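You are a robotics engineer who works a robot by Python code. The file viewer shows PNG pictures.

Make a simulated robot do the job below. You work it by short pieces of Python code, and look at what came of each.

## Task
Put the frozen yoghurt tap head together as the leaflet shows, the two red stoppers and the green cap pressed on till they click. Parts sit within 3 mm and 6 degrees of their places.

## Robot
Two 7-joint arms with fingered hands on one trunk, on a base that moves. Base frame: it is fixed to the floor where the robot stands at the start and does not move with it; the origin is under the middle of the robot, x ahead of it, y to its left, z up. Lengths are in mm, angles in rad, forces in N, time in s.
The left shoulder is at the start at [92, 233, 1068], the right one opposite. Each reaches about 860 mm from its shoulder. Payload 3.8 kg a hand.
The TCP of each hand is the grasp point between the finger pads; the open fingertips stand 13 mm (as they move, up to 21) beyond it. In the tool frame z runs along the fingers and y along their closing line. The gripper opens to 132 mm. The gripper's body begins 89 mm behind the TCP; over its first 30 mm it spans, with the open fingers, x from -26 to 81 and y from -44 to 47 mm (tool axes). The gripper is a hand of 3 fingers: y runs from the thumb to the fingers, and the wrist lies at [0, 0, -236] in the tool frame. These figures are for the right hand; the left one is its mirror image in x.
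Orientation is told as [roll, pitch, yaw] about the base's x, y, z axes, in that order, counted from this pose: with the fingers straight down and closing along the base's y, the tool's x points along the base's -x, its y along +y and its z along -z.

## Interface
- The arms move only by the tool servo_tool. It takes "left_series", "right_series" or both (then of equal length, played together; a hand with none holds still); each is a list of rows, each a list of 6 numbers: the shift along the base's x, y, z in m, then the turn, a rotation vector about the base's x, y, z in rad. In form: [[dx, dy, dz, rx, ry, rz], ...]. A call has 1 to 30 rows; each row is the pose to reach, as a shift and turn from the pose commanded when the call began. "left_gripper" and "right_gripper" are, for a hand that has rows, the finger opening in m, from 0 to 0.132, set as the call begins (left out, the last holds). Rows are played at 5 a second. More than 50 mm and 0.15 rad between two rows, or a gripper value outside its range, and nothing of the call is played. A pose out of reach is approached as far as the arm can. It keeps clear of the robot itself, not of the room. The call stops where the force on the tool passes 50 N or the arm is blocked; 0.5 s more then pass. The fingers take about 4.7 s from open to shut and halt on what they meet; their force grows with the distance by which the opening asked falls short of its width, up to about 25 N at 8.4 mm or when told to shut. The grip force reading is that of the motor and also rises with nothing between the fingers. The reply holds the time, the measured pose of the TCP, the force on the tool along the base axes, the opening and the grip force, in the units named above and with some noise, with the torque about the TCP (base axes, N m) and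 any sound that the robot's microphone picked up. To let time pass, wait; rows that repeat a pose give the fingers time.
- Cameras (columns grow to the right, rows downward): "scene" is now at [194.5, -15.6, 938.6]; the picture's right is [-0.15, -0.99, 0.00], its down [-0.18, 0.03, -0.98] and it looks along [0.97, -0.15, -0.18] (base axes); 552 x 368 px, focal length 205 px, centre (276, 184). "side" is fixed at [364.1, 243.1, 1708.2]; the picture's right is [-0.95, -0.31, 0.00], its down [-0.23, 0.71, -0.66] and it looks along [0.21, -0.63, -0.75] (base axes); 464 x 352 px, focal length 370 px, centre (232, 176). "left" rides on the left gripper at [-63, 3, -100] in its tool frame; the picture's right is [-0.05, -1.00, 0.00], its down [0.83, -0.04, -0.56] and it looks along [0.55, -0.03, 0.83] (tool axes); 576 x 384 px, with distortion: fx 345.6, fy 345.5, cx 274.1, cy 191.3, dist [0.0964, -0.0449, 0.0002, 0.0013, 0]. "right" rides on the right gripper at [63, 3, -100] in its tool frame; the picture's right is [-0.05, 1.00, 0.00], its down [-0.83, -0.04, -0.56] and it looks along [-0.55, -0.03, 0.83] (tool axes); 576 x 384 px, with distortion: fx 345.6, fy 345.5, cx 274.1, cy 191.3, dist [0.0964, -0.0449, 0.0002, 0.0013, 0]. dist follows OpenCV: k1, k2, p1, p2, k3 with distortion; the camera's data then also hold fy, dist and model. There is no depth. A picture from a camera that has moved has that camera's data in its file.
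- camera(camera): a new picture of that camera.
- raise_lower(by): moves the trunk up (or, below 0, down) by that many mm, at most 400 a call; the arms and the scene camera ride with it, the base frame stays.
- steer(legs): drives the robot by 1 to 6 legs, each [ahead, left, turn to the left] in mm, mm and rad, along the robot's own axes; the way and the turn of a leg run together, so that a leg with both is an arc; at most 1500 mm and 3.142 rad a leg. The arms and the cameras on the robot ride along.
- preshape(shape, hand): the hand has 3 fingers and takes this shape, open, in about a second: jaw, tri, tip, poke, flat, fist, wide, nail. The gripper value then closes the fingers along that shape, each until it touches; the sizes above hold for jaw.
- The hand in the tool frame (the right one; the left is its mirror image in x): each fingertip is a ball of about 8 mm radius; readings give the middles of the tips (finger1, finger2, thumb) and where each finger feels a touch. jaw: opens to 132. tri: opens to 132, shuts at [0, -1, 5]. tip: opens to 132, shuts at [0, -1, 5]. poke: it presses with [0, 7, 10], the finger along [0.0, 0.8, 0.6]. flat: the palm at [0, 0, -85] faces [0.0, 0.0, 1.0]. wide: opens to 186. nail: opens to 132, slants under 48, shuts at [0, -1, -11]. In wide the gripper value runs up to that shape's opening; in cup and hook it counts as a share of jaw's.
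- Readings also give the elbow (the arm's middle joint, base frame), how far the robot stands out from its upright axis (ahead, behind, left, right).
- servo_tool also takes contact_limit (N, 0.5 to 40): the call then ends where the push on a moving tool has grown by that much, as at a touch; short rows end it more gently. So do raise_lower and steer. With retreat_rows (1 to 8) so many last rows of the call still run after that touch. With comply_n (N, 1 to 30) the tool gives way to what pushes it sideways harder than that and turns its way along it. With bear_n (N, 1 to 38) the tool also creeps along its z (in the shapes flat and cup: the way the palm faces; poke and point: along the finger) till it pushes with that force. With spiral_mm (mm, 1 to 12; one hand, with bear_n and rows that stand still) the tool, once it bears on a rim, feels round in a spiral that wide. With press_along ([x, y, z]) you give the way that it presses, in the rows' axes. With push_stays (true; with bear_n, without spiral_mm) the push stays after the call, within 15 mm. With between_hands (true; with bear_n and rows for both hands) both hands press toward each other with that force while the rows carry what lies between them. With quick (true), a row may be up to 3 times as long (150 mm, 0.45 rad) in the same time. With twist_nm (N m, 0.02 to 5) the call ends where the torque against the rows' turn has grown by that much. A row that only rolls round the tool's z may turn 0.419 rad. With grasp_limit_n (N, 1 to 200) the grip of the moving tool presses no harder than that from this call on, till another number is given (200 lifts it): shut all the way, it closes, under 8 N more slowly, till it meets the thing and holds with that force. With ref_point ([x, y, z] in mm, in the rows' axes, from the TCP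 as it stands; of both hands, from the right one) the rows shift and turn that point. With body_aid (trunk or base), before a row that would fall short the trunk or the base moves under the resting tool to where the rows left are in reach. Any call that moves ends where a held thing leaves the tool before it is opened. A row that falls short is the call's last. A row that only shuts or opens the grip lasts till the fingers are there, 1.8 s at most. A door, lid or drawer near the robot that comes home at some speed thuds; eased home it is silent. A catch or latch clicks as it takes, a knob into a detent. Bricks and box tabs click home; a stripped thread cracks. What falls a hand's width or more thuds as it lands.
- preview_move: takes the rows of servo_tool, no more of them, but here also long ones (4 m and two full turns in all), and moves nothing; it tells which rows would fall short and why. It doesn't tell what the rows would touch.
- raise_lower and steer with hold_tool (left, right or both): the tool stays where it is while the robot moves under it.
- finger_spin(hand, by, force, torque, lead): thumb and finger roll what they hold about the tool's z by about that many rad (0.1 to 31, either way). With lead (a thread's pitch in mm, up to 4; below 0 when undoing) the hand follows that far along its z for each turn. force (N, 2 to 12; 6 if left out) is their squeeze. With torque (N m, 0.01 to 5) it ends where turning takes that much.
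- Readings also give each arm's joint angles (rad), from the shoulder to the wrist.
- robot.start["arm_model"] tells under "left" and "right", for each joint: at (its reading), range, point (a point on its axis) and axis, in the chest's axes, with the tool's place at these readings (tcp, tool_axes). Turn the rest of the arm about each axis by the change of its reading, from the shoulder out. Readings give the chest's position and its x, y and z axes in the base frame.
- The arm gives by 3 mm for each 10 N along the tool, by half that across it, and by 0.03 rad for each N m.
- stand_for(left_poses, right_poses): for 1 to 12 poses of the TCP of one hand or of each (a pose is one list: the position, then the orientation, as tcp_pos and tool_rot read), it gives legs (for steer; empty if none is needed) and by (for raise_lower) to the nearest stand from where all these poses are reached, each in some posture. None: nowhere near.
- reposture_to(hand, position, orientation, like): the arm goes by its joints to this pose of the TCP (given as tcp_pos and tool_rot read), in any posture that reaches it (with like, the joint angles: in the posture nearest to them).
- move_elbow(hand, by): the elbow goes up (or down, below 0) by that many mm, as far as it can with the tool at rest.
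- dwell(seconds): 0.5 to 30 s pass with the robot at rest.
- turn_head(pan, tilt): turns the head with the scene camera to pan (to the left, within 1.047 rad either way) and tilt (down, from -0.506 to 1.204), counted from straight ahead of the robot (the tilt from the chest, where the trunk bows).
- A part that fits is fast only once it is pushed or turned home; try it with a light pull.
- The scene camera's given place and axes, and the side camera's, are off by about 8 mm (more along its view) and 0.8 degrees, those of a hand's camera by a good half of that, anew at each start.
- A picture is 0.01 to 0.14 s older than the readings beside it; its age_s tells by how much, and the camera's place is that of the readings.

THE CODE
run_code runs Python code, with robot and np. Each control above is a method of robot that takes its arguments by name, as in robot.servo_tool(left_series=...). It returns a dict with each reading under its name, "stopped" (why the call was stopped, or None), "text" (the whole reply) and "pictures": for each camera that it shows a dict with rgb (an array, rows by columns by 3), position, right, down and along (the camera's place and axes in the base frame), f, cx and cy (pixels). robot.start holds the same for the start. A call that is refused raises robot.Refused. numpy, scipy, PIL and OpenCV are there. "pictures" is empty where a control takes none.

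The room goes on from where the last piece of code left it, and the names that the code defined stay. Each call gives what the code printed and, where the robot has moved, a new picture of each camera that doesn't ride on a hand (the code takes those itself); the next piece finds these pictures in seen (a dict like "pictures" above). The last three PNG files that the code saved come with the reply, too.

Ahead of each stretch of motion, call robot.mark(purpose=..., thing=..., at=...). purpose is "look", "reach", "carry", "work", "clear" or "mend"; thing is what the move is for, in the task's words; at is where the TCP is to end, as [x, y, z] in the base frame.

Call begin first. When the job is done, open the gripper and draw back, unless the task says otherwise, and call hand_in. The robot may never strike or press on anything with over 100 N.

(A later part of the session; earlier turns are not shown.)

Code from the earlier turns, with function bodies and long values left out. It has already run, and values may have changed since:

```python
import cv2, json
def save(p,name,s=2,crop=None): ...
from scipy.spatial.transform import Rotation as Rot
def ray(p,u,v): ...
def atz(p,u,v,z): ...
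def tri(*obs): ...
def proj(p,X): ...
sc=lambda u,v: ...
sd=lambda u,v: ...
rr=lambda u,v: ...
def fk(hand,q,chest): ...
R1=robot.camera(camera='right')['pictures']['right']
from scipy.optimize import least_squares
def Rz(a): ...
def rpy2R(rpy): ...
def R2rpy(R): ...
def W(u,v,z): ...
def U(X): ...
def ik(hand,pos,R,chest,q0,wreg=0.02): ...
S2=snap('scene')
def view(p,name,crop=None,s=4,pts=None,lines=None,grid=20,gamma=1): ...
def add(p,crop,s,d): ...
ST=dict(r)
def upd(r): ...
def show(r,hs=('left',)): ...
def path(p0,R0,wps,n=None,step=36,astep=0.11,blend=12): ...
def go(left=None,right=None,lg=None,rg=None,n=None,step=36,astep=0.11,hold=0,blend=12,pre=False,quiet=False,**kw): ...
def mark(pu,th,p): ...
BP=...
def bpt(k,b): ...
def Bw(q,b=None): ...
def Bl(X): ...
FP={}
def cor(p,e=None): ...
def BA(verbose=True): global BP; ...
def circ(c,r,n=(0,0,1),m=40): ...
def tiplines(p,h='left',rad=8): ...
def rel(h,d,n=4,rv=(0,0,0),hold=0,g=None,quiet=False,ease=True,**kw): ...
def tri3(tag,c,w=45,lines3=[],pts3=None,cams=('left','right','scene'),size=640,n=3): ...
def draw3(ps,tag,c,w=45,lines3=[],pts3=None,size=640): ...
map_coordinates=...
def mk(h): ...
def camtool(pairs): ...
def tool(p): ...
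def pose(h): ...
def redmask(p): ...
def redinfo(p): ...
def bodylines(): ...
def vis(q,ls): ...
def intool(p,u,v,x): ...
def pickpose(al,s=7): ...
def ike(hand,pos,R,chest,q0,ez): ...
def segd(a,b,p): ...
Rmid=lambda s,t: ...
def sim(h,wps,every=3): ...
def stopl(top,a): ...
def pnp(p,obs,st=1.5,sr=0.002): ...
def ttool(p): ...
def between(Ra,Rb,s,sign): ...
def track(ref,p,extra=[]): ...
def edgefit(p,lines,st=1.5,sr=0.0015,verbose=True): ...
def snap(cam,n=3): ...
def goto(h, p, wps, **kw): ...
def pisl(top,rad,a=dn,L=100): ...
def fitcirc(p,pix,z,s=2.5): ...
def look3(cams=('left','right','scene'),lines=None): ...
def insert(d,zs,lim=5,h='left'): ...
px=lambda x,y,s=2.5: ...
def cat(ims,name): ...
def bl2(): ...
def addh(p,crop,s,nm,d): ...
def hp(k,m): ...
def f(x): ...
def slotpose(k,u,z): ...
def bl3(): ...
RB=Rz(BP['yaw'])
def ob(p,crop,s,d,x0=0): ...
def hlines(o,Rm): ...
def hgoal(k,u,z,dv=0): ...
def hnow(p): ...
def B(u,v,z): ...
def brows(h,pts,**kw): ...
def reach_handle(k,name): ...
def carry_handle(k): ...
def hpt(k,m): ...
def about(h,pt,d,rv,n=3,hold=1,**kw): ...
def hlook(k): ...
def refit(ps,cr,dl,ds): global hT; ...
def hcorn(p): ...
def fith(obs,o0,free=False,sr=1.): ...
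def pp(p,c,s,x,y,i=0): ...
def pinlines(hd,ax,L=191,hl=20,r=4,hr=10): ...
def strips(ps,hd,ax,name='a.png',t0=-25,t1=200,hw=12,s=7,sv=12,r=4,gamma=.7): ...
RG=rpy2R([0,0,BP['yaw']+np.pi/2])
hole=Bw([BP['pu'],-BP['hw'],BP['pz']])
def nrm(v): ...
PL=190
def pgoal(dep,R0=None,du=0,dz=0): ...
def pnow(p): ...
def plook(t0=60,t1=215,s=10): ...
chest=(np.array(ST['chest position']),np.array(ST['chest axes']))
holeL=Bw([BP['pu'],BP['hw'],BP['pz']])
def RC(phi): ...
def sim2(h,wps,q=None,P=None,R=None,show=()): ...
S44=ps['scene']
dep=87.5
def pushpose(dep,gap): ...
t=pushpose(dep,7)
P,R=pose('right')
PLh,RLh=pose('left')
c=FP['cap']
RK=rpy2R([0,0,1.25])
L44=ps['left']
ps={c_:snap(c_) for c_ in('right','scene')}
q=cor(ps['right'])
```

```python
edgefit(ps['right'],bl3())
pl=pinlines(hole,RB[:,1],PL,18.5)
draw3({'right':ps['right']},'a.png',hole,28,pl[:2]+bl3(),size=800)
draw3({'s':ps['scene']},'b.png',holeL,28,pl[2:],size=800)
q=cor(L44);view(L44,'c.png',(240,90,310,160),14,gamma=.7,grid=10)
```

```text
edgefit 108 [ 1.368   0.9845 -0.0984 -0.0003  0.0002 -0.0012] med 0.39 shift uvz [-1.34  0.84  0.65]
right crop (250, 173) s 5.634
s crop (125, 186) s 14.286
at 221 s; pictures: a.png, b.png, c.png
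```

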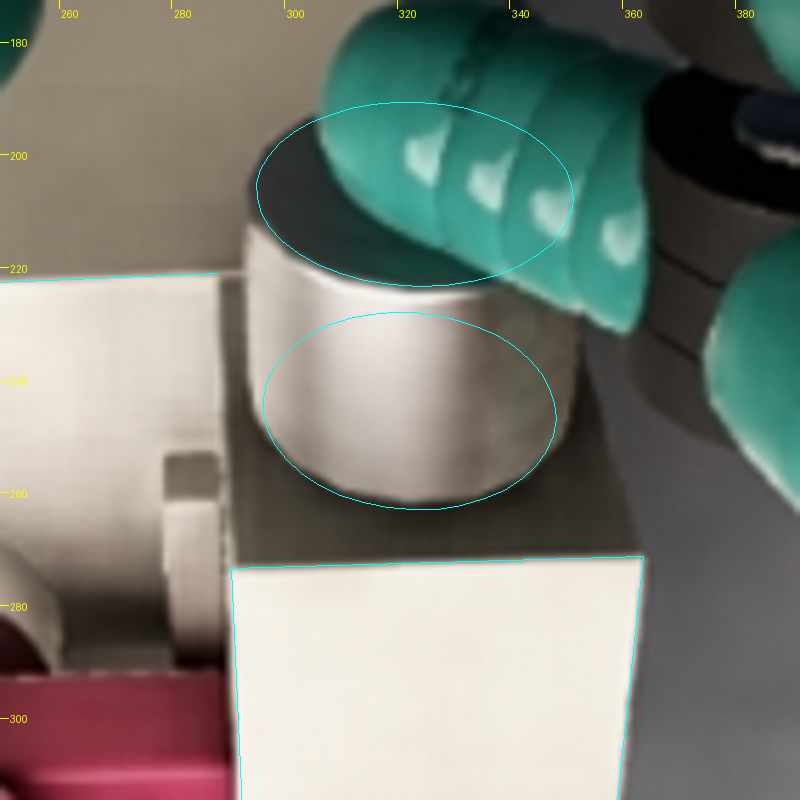

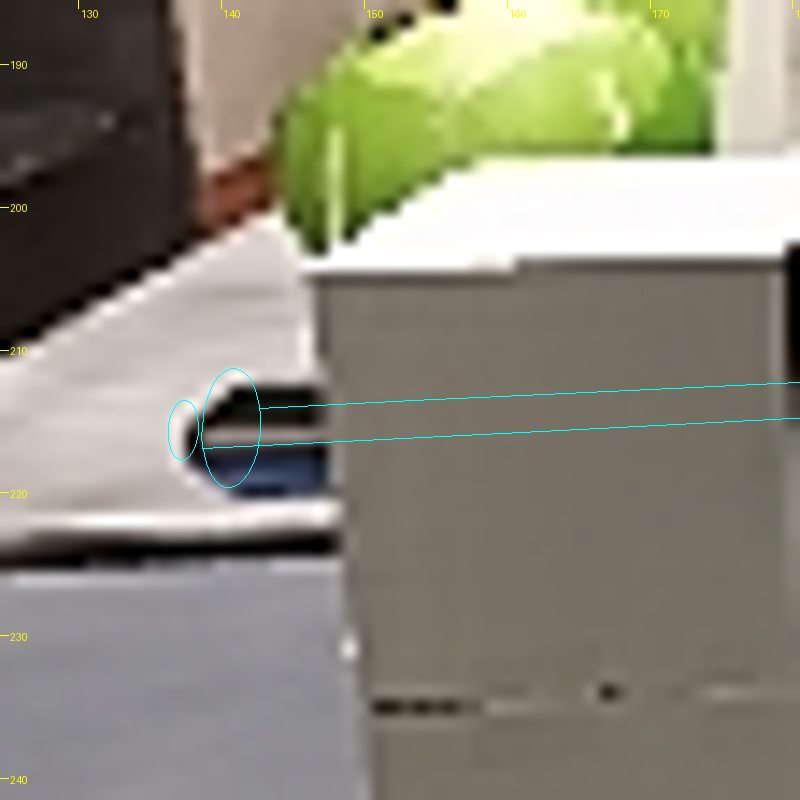

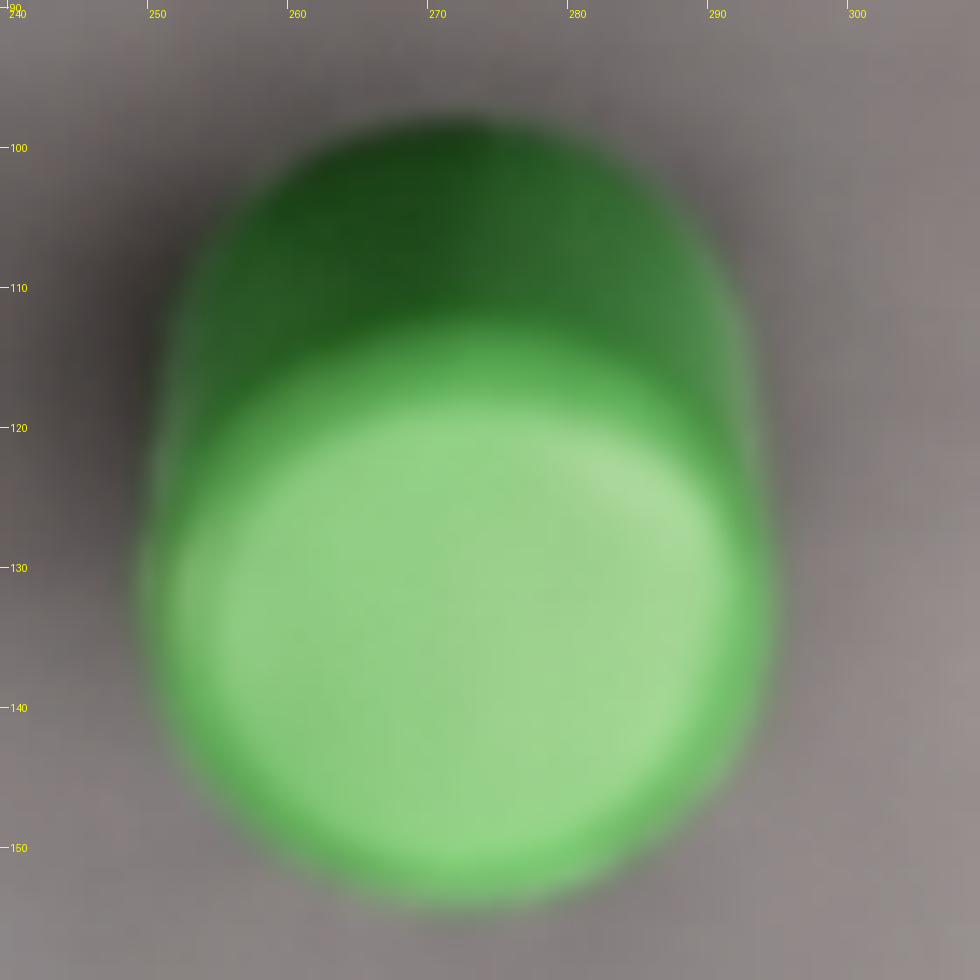

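```python
def outline(p,c,rmax,n=36,rmin=0,ch=None):
    a=p['rgb'].astype(float);g=(a[...,1]-(a[...,0]+a[...,2])/2)/(a.mean(2)+20) if ch is None else ch(a);u0=np.array(c,float);out=[]
    for th in np.arange(n)*2*np.pi/n:
        s=np.arange(rmin,rmax,.1);pt=u0+s[:,None]*[np.cos(th),np.sin(th)];v=map_coordinates(g,[pt[:,1],pt[:,0]],order=3);out.append(pt[np.gradient(v).argmin()])
    return np.array(out)
def cappts(b,ax,r=10,h=20,ch=1.6): return np.r_[circ(b,r,ax),circ(b+ax*(h-ch),r,ax),circ(b+ax*h,r-ch,ax)]
def sdist(q,X,pts):
    hull=cv2.convexHull(proj(q,X).astype(np.float32)).reshape(-1,2);u=proj(q,X);idx=cv2.convexHull(u.astype(np.float32),returnPoints=False).ravel();H=u[idx];E=np.roll(H,-1,0)-H;L=np.linalg.norm(E,axis=1);k=L>1e-6
    N=np.c_[E[k,1],-E[k,0]]/L[k,None];N*=np.sign(((H[k]-H.mean(0))*N).sum(1))[:,None]
    return ((pts[:,None]-H[k][None])*N[None]).sum(2).max(1)
S45=ps['scene'];L45=snap('left')
o1=outline(L44,(272.3,127),36,rmin=15);o2=outline(S45,(46.7,265),14,rmin=3);o3=outline(L45,(272.3,127),36,rmin=15)
ez=np.array([0,0,1.])
def f(x): X=cappts(x[:3],ez,x[3],x[4]);return np.r_[sdist(cor(L44),X,o1),sdist(cor(L45),X,o3),sdist(cor(S45),X,o2)]
s=least_squares(f,np.r_[c-[0,0,19],10,19],loss='soft_l1',f_scale=.4);print(U(s.x[:3]),s.x[3:],s.fun.std())
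CB=s.x[:3].copy();ls=[circ(CB,s.x[3]),circ(CB+ez*(s.x[4]-1.6),s.x[3]),circ(CB+ez*s.x[4],s.x[3]-1.6)]
draw3({'l':L45,'s':S45,'r':R1},'a.png',CB+ez*10,22,ls)
print(tool(L44)[0],tool(L45)[0],pose('left')[0],Bw([0,0,BP['qz']]))
```

```text
[850.66003135 -17.66544466 881.41912449] [10.132954   17.33757332] 1.0509663674650898
l crop (225, 80) s 6.809
s crop (35, 252) s 26.667
r crop (268, 318) s 26.667
[ 840.20001221 -144.24840724  936.9236768 ] [ 839.92591061 -144.35200618  937.12158411] [ 839.92591061 -144.35200618  937.12158411] [ 665.06952202 -459.46801503  885.99031464]
at 221 s; pictures: a.png
```

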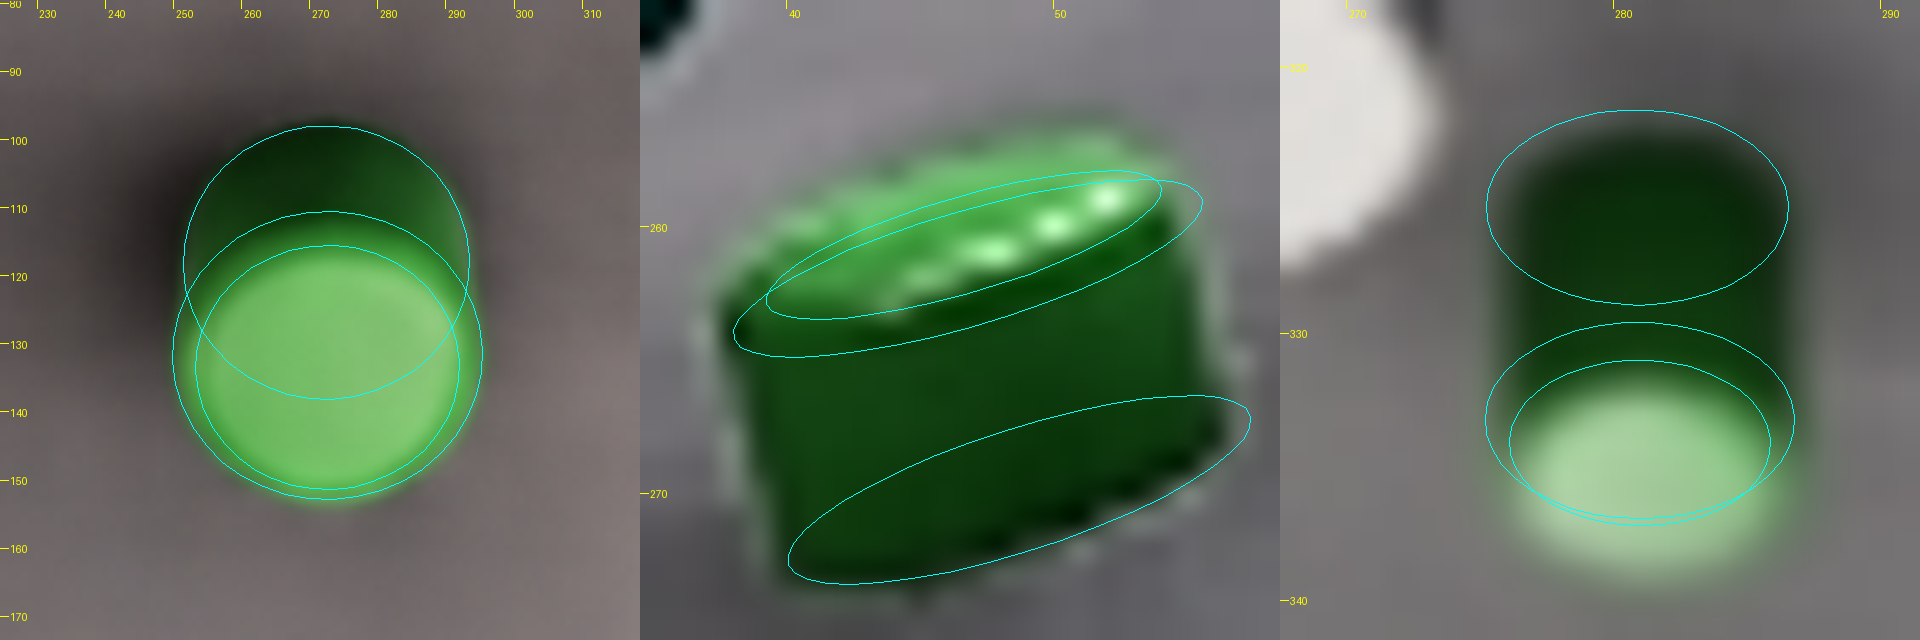

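```python
CB[2]=881.8
g=CB+[0,0,17.2]-RK@np.array([-0.3,1.0,0])
mark('reach','green cap',g)
go(left=[(g,RK)],lg=32,n=5,hold=1)
L46=snap('left');q=cor(L46);P,R=tool(L46)
def caplines(b,ax,r=10,h=20): return [circ(b,r,ax),circ(b+ax*(h-1.6),r,ax),circ(b+ax*h,r-1.6,ax)]
print(R.T@(CB-P))
view(L46,'a.png',(180,100,380,240),7,gamma=.7,lines=vis(q,caplines(CB,ez)))
S46=snap('scene');view(S46,'b.png',(0,225,90,290),12,gamma=.6,grid=10)
```

```text
t 221.9 stopped: None
left uvz [850.9 -16.7 897.6] rot [-0.003, -0.004, 1.251] F [ 0.6 -0.5 -0.5] M [0.   0.   0.03] w 32.6 gf 0.1 tips [[-11.9, 22.7, 4.9], [11.9, 23.8, 6.4], [0.5, -24.8, 3.9]] q [1.669, 0.953, -1.827, 1.082, -1.176, 1.199, 0.194]
  | right_touch: [-, [-17.8, 19.0, 3.0], -]
  | left joints allow a turn about the tool's z of: [3.142, -2.967]
[-0.76835466 -0.13498399 18.06272573]
at 222 s; pictures: scene, side, a.png, b.png
```

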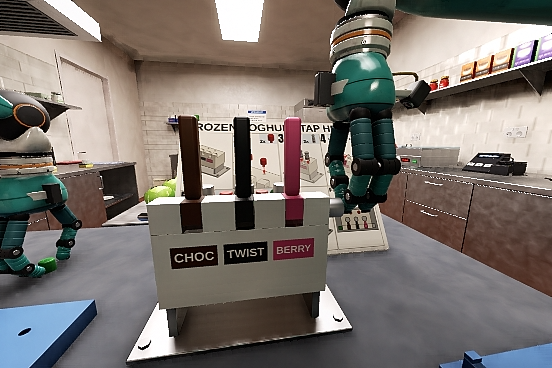

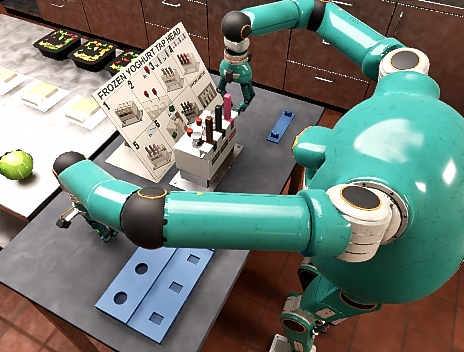

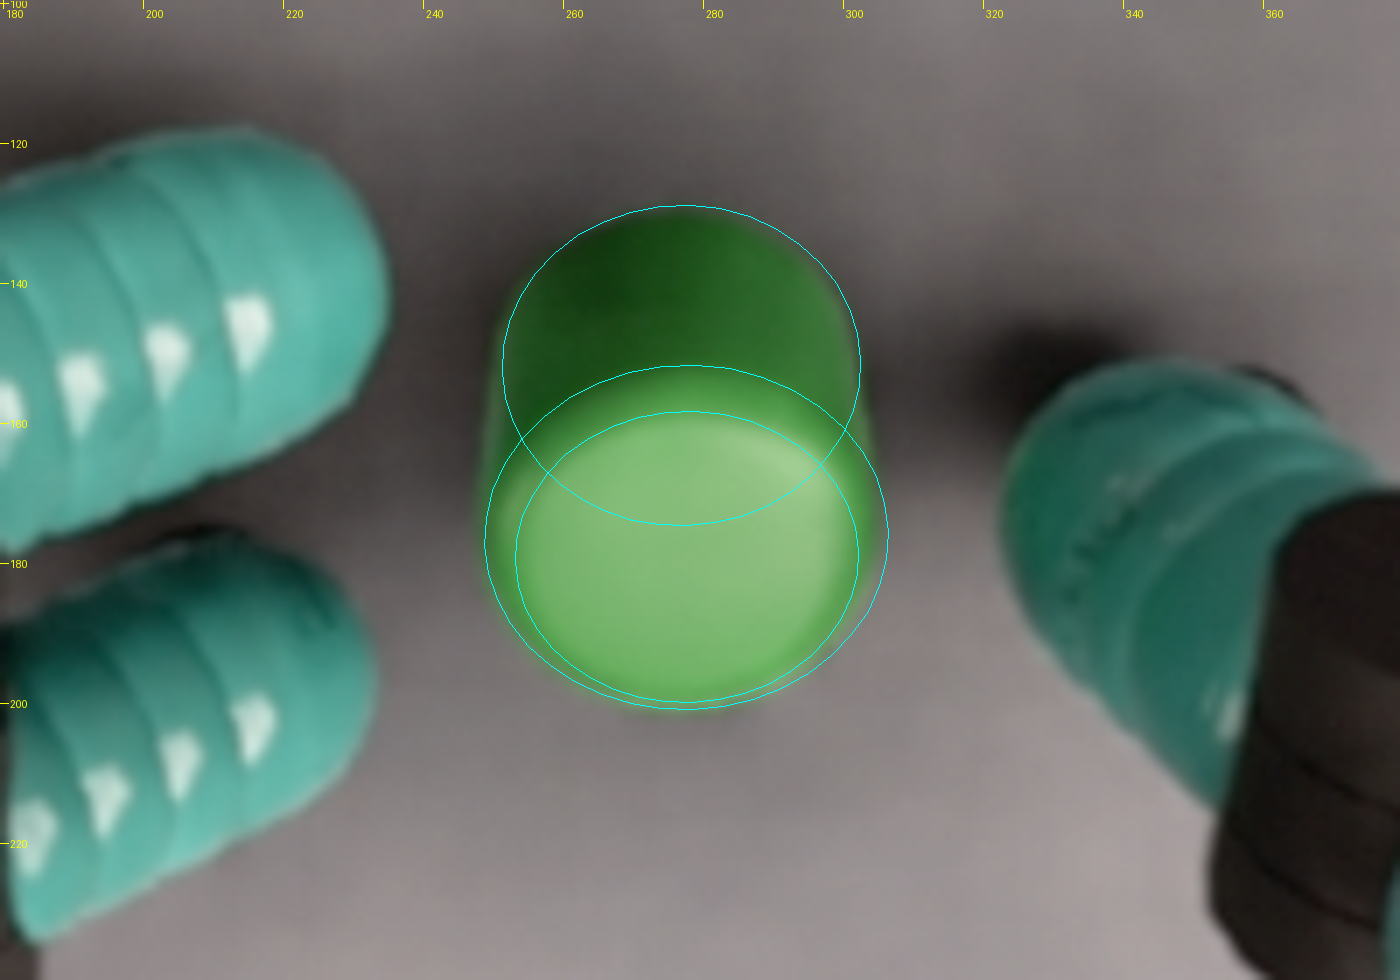

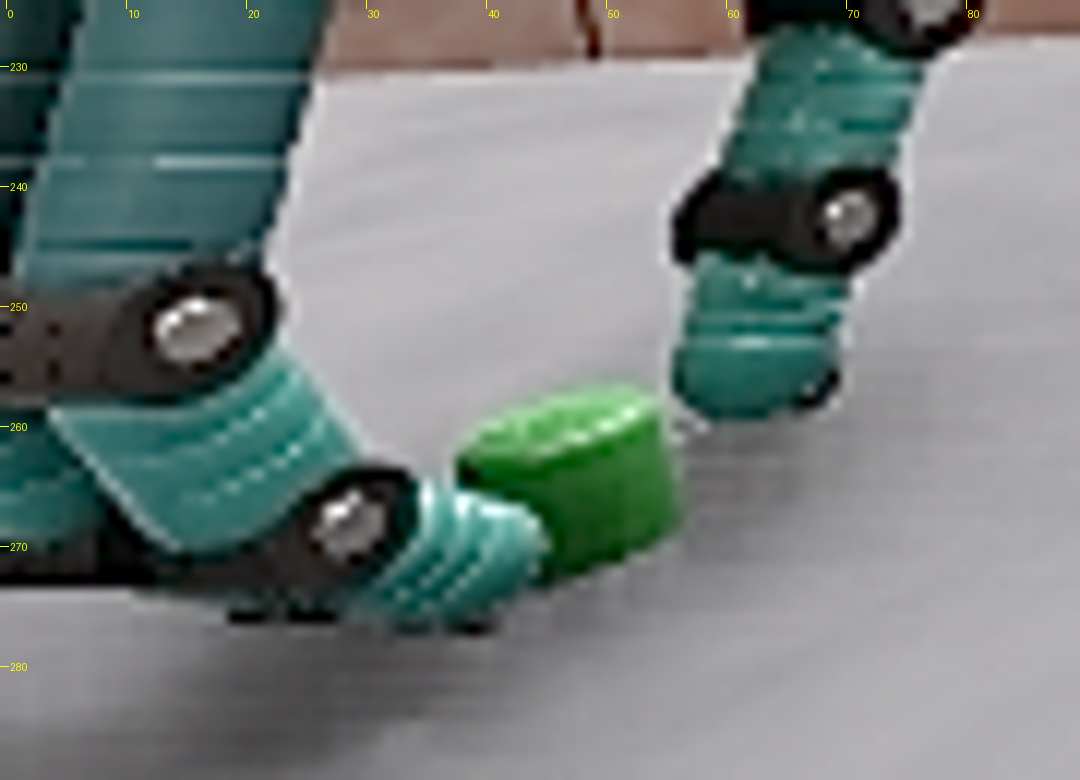

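```python
rel('left',RK@np.array([-0.3,-1.5,0.3]),n=1,g=0,hold=5,grasp_limit_n=7)
mark('carry','green cap',holeL+B(0,37,0))
rel('left',[0,0,6],n=2,hold=0)
L47=snap('left');q=cor(L47);P,R=tool(L47)
cT=(np.array([-0.3,2.0,17.8]),np.array([0,0,-1.]))
view(L47,'a.png',(180,100,380,240),7,gamma=.7,lines=vis(q,caplines(P+R@cT[0],R@cT[1])))
```

```text
t 223.6 stopped: None
left uvz [853.2 -17.5 898.4] rot [-0.003, -0.004, 1.251] F [ 0.3 -0.4  0.8] M [-0.01  0.03 -0.01] w 12.0 gf 5.1 tips [[-12.4, 16.4, 5.2], [11.7, 14.8, 4.6], [-0.1, -13.4, 4.8]] q [1.667, 0.946, -1.826, 1.068, -1.175, 1.203, 0.188]
  | left_mean force: [0.08, 0.01, 0.65]
  | left_touch: [[-8.0, 11.4, 6.2], [5.7, 11.2, 6.4], [-1.3, -5.9, 4.9]]
  | right_mean force: [-0.8, -2.91, -0.06]
  | right_touch: [-, [-18.1, 18.4, 2.6], -]
  | left joints allow a turn about the tool's z of: [3.142, -2.967]
t 224.5 stopped: None
left uvz [853.1 -17.5 903.6] rot [-0.003, -0.004, 1.251] F [ 0.2 -0.5 -0.1] M [-0.    0.02 -0.01] w 12.5 gf 5.1 tips [[-12.4, 16.4, 5.2], [11.7, 14.8, 4.6], [-0.1, -13.4, 4.8]] q [1.676, 0.951, -1.824, 1.073, -1.173, 1.211, 0.19]
  | left_touch: [[-8.1, 10.8, 5.2], [5.3, 11.1, 6.3], [-1.8, -6.4, 4.3]]
  | right_touch: [-, [-18.5, 18.8, 2.9], -]
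  | left joints allow a turn about the tool's z of: [3.142, -2.967]
at 224 s; pictures: scene, side, a.png
```

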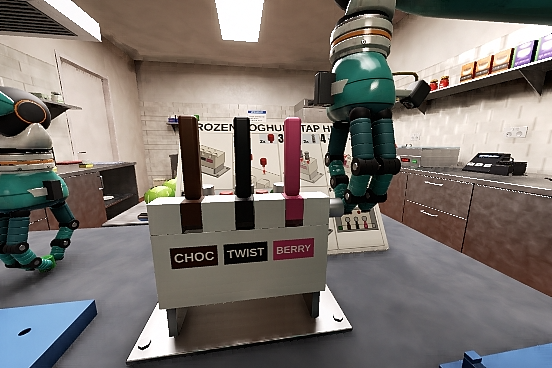

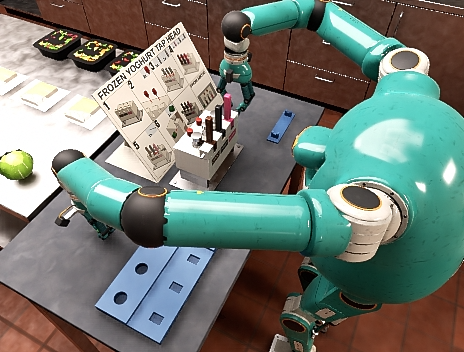

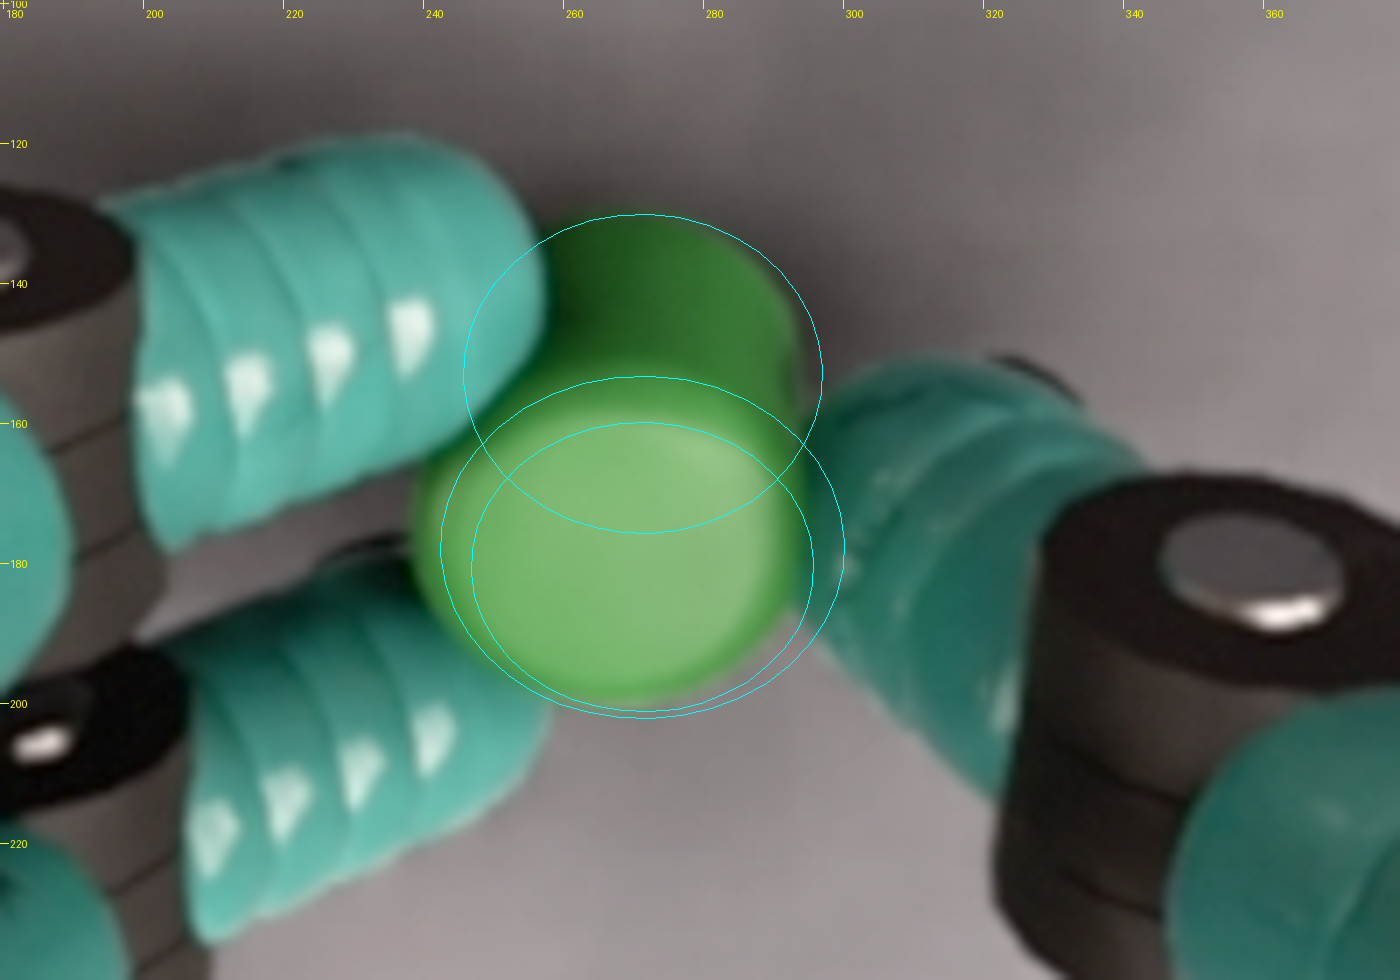

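```python
cT=(np.array([-0.7,3.6,18.0]),np.array([0,0,-1.]))
tipL=holeL+B(0,13.6,-0.4)
def cgoal(gap,R0=None,du=0,dz=0):
    R0=pose('left')[1] if R0 is None else R0
    a=R0@cT[1];Rt=Rot.from_rotvec(np.cross(a,RB[:,1])).as_matrix()@R0
    return tipL+B(du,gap,dz)-Rt@cT[0],Rt
def cnow(p):
    P,R=ttool(p);b=P+R@cT[0];a=R@cT[1];print('mouth',(RB.T@(b-tipL)).round(2),'axis',(RB.T@a).round(3));return b,a
P,R=pose('left');g=cgoal(7,RC(0))
wps=[(P+W(-8,-8,40),R),(g[0]+B(12,35,-2),g[1]),g]
go(left=wps,pre=True)
go(left=wps,step=26,astep=.1,blend=10,hold=1)
def clook():
    ps={c_:snap(c_) for c_ in('left','scene')};track(S2,ps['scene']);return ps
ps=clook();b,a=cnow(ps['left']);q=cor(ps['left'])
hw=BP['hw'];faceL=[np.array([Bw([BP['uF'],hw,-BP['hb']]),Bw([BP['uF'],hw,BP['hl']]),Bw([BP['uB'],hw,BP['hl']]),Bw([BP['uB'],hw,0]),Bw([BP['ub'],hw,0]),Bw([BP['ub'],hw,-BP['hb']]),Bw([BP['uF'],hw,-BP['hb']])])]
ptl=[circ(tipL,2.2,RB[:,1]),circ(tipL+B(0,-2.5,0),4,RB[:,1]),circ(holeL,4.5,RB[:,1])]
view(ps['left'],'a.png',None,2.5,gamma=.7,lines=vis(q,caplines(b,a)+ptl+[np.linspace(A,B_,10) for A,B_ in zip(faceL[0][:-1],faceL[0][1:])]))
draw3({'s':ps['scene']},'b.png',tipL+B(0,8,0),28,caplines(b,a)[:1]+ptl[:2],size=900)
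```

```text
19 every row is in reach
left fingertips at the last pose, as now bent (base frame): [[629.0, -332.0, 1014.0], [630.0, -332.0, 1038.0], [658.0, -335.0, 1026.0]]
t 229.1 stopped: None
left uvz [ 687.2 -229.4 1027.2] rot [2.955, 1.564, -1.907] F [-0.9  0.8 -0.3] M [ 0.02  0.01 -0.01] w 12.5 gf 4.8 tips [[-12.4, 16.4, 5.2], [11.7, 14.8, 4.6], [-0.1, -13.4, 4.8]] q [0.984, 1.274, -1.206, 1.777, 0.119, 0.89, -0.483]
  | left_touch: [[-7.9, 11.2, 6.9], [6.0, 11.3, 6.1], [-0.9, -5.4, 3.5]]
  | right_touch: [-, [-18.2, 19.3, 3.8], -]
  | left joints allow a turn about the tool's z of: [3.491, -4.189]
track 4 [-0.2646  0.1277  0.1173  0.     -0.0001 -0.0001] 0.07
mouth [0.07 6.64 0.26] axis [ 0.008  1.    -0.006]
s crop (100, 186) s 15.517
at 229 s; pictures: scene, side, a.png, b.png
```

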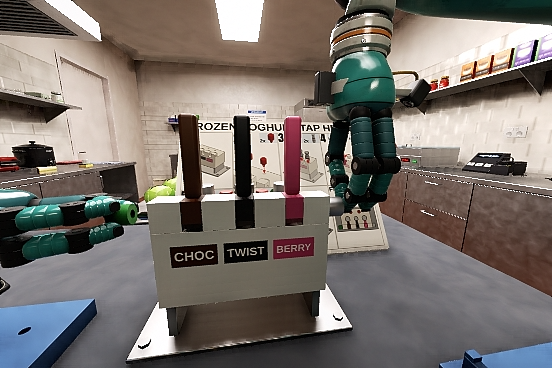

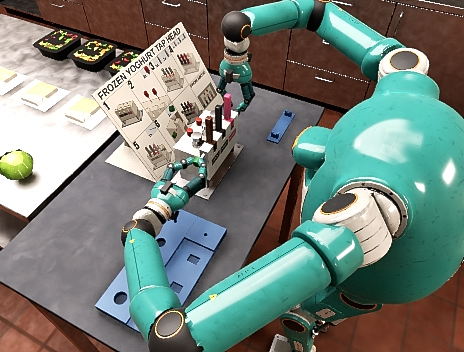

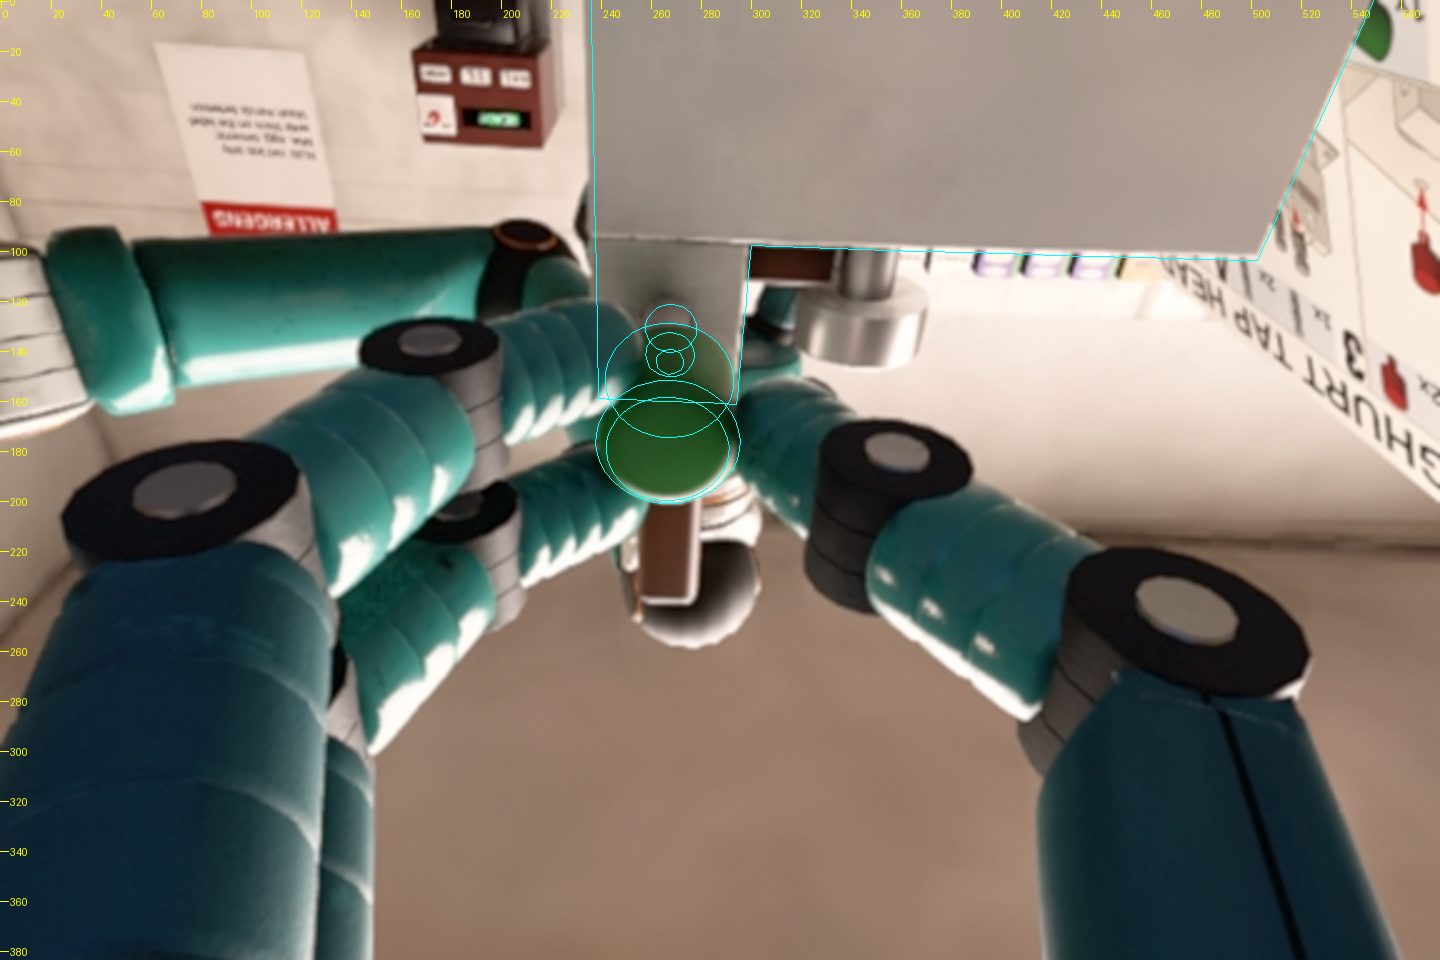

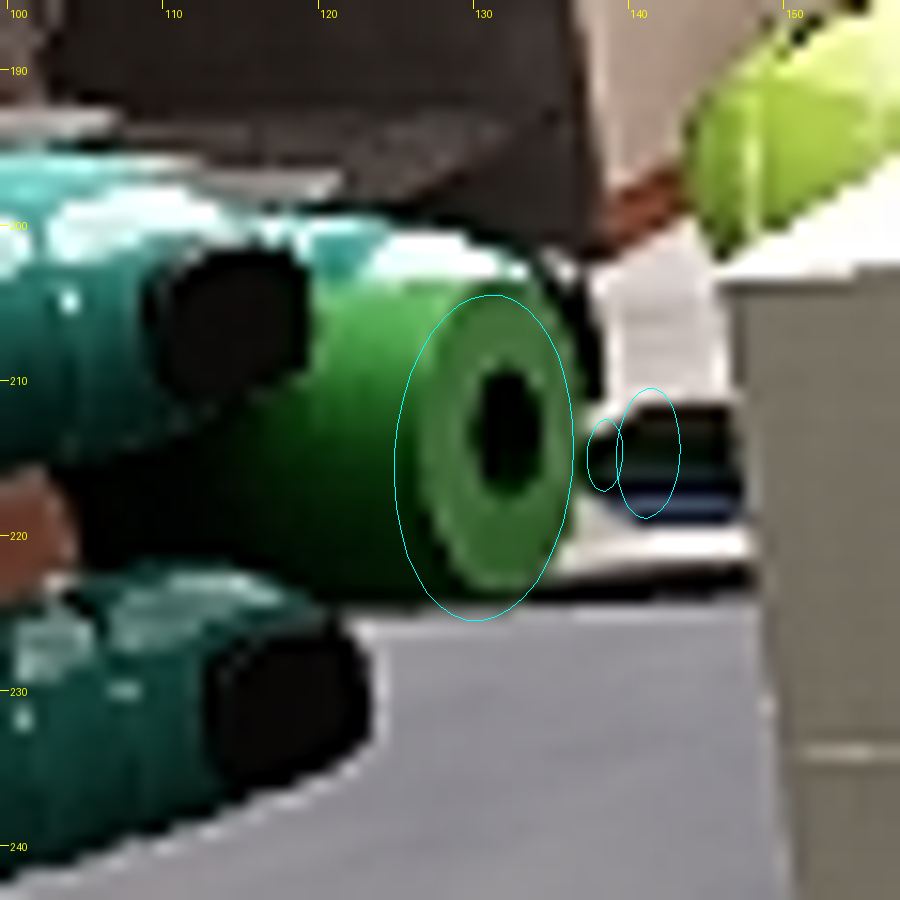

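```python
edgefit(ps['left'],faceL);b,a=cnow(ps['left']);q=cor(ps['left'])
view(ps['left'],'a.png',(220,85,320,210),9,gamma=.6,lines=vis(q,caplines(b,a)+ptl[2:]+[np.linspace(A,B_,10) for A,B_ in zip(faceL[0][:-1],faceL[0][1:])]))
strips(ps,tipL,RB[:,1],'b.png',t0=-25,t1=45,hw=14,s=18,sv=18,r=4,gamma=.55)
X=atz(cor(ps['scene']),100+506/15.517-.5,186+432/15.517-.5,b[2]);o_,d_=ray(cor(ps['scene']),100+506/15.517-.5,186+432/15.517-.5)
t=((b-o_)@RB[:,0])/(d_@RB[:,0]);print(RB.T@(o_+d_*t-tipL))
```

```text
edgefit 57 [ 0.5243 -0.0081  1.1746 -0.     -0.0001  0.0067] med 0.57 shift uvz [ 0.57 -0.97  0.63]
mouth [0.7  5.65 0.86] axis [ 0.004  1.    -0.006]
left [1.    0.    0.011]
scene [ 0.307 -0.     0.952]
[0.70470258 5.7785844  1.61784161]
at 229 s; pictures: a.png, b.png
```

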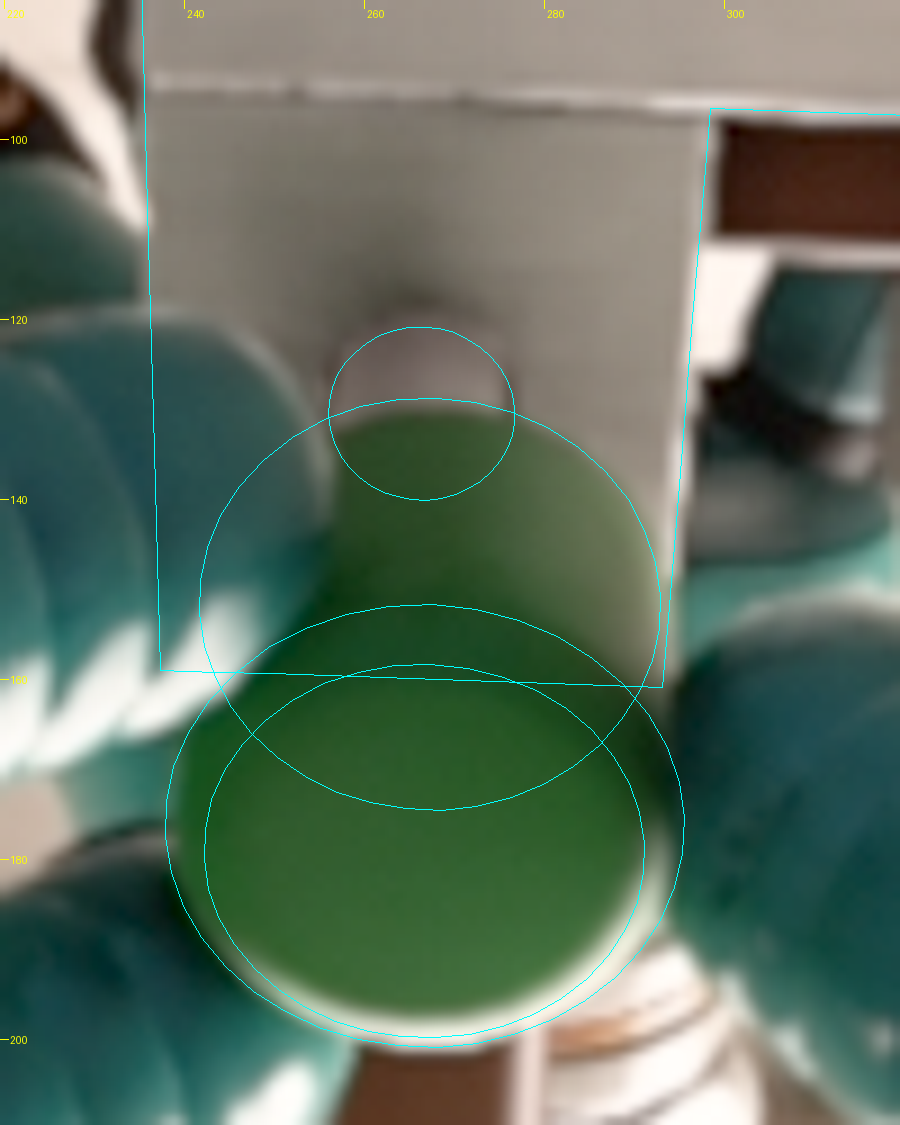

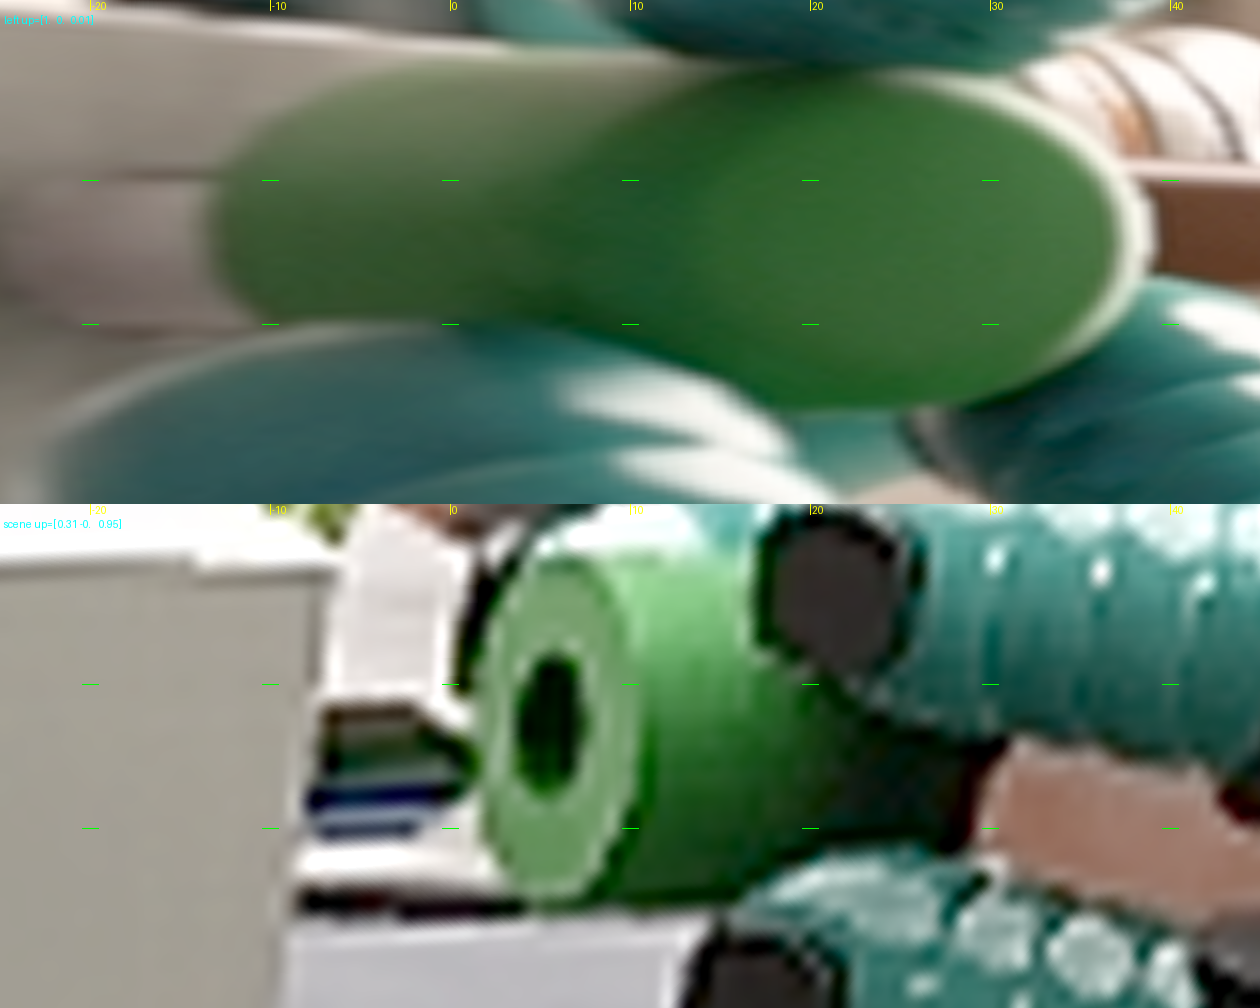

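```python
mark('work','green cap',cgoal(-13)[0])
def both(l,r,**kw):
    f=lambda pts:[np.r_[B(*p)/1000,0,0,0].tolist() for p in pts]
    r=upd(robot.servo_tool(left_series=f(l),right_series=f(r),**kw));show(r,['left','right']);return r
both([(-0.8,-1.5,-2.2),(-0.8,-4,-2.3),(-0.8,-6.5,-2.3),(-0.8,-6.5,-2.3),(-0.8,-6.5,-2.3)],[(0,1,0),(0,2,0),(0,2.5,0),(0,2.5,0),(0,2.5,0)])
def clook():
    ps={c_:snap(c_) for c_ in('left','scene')};track(S2,ps['scene']);edgefit(ps['left'],faceL);cnow(ps['left'])
    strips(ps,tipL,RB[:,1],'b.png',t0=-25,t1=45,hw=14,s=18,sv=18,r=4,gamma=.55)
    ps['right']=snap('right');edgefit(ps['right'],bl3());draw3({'right':ps['right']},'a.png',hole,28,pl[:2]+bl3(),size=800);return ps
ps=clook()
```

```text
t 231.0 stopped: None
left uvz [ 688.9 -234.  1024.3] rot [2.94, 1.565, -1.918] F [0.7 0.2 0.3] M [ 0.02  0.01 -0.02] w 12.5 gf 5.2 tips [[-11.3, 15.3, 4.8], [11.7, 14.8, 4.6], [-0.1, -13.4, 4.8]] q [1.0, 1.264, -1.234, 1.773, 0.134, 0.881, -0.503]
right uvz [ 699.5 -477.  1030.9] rot [0.005, 0.0, 1.433] F [-0.1 -7.2 -0.1] M [0.   0.   0.11] w 15.9 gf 0.0 tips [[11.3, 16.0, 4.3], [-11.5, 15.9, 4.5], [0.5, -16.2, 4.2]] q [1.529, 0.96, -1.044, 1.859, 1.676, -1.737, -1.918]
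  | left_mean force: [-0.09, -0.05, -0.1]
  | left_touch: [[-8.2, 11.2, 6.7], [6.3, 11.4, 5.7], [-0.4, -5.7, 3.7]]
  | right_mean force: [-1.22, -7.43, 0.19]
  | right_touch: [-, [-17.1, 18.7, 4.0], -]
  | left joints allow a turn about the tool's z of: [3.491, -4.189]
  | right joints allow a turn about the tool's z of: [4.887, -1.047]
track 4 [-0.3207  0.0572  0.0813 -0.0001 -0.0003 -0.0001] 0.13
edgefit 61 [-0.6168 -0.2462  1.35    0.     -0.0002  0.0028] med 0.44 shift uvz [-0.6  -1.26  0.58]
mouth [ 0.44  0.79 -1.73] axis [ 0.005  1.    -0.006]
left [ 1.    -0.     0.008]
scene [ 0.312 -0.     0.95 ]
edgefit 112 [ 1.3169  0.1543  0.4058 -0.      0.0007 -0.0025] med 0.45 shift uvz [-1.37  0.41 -0.24]
right crop (250, 171) s 5.634
at 231 s; pictures: scene, side, b.png, a.png
```

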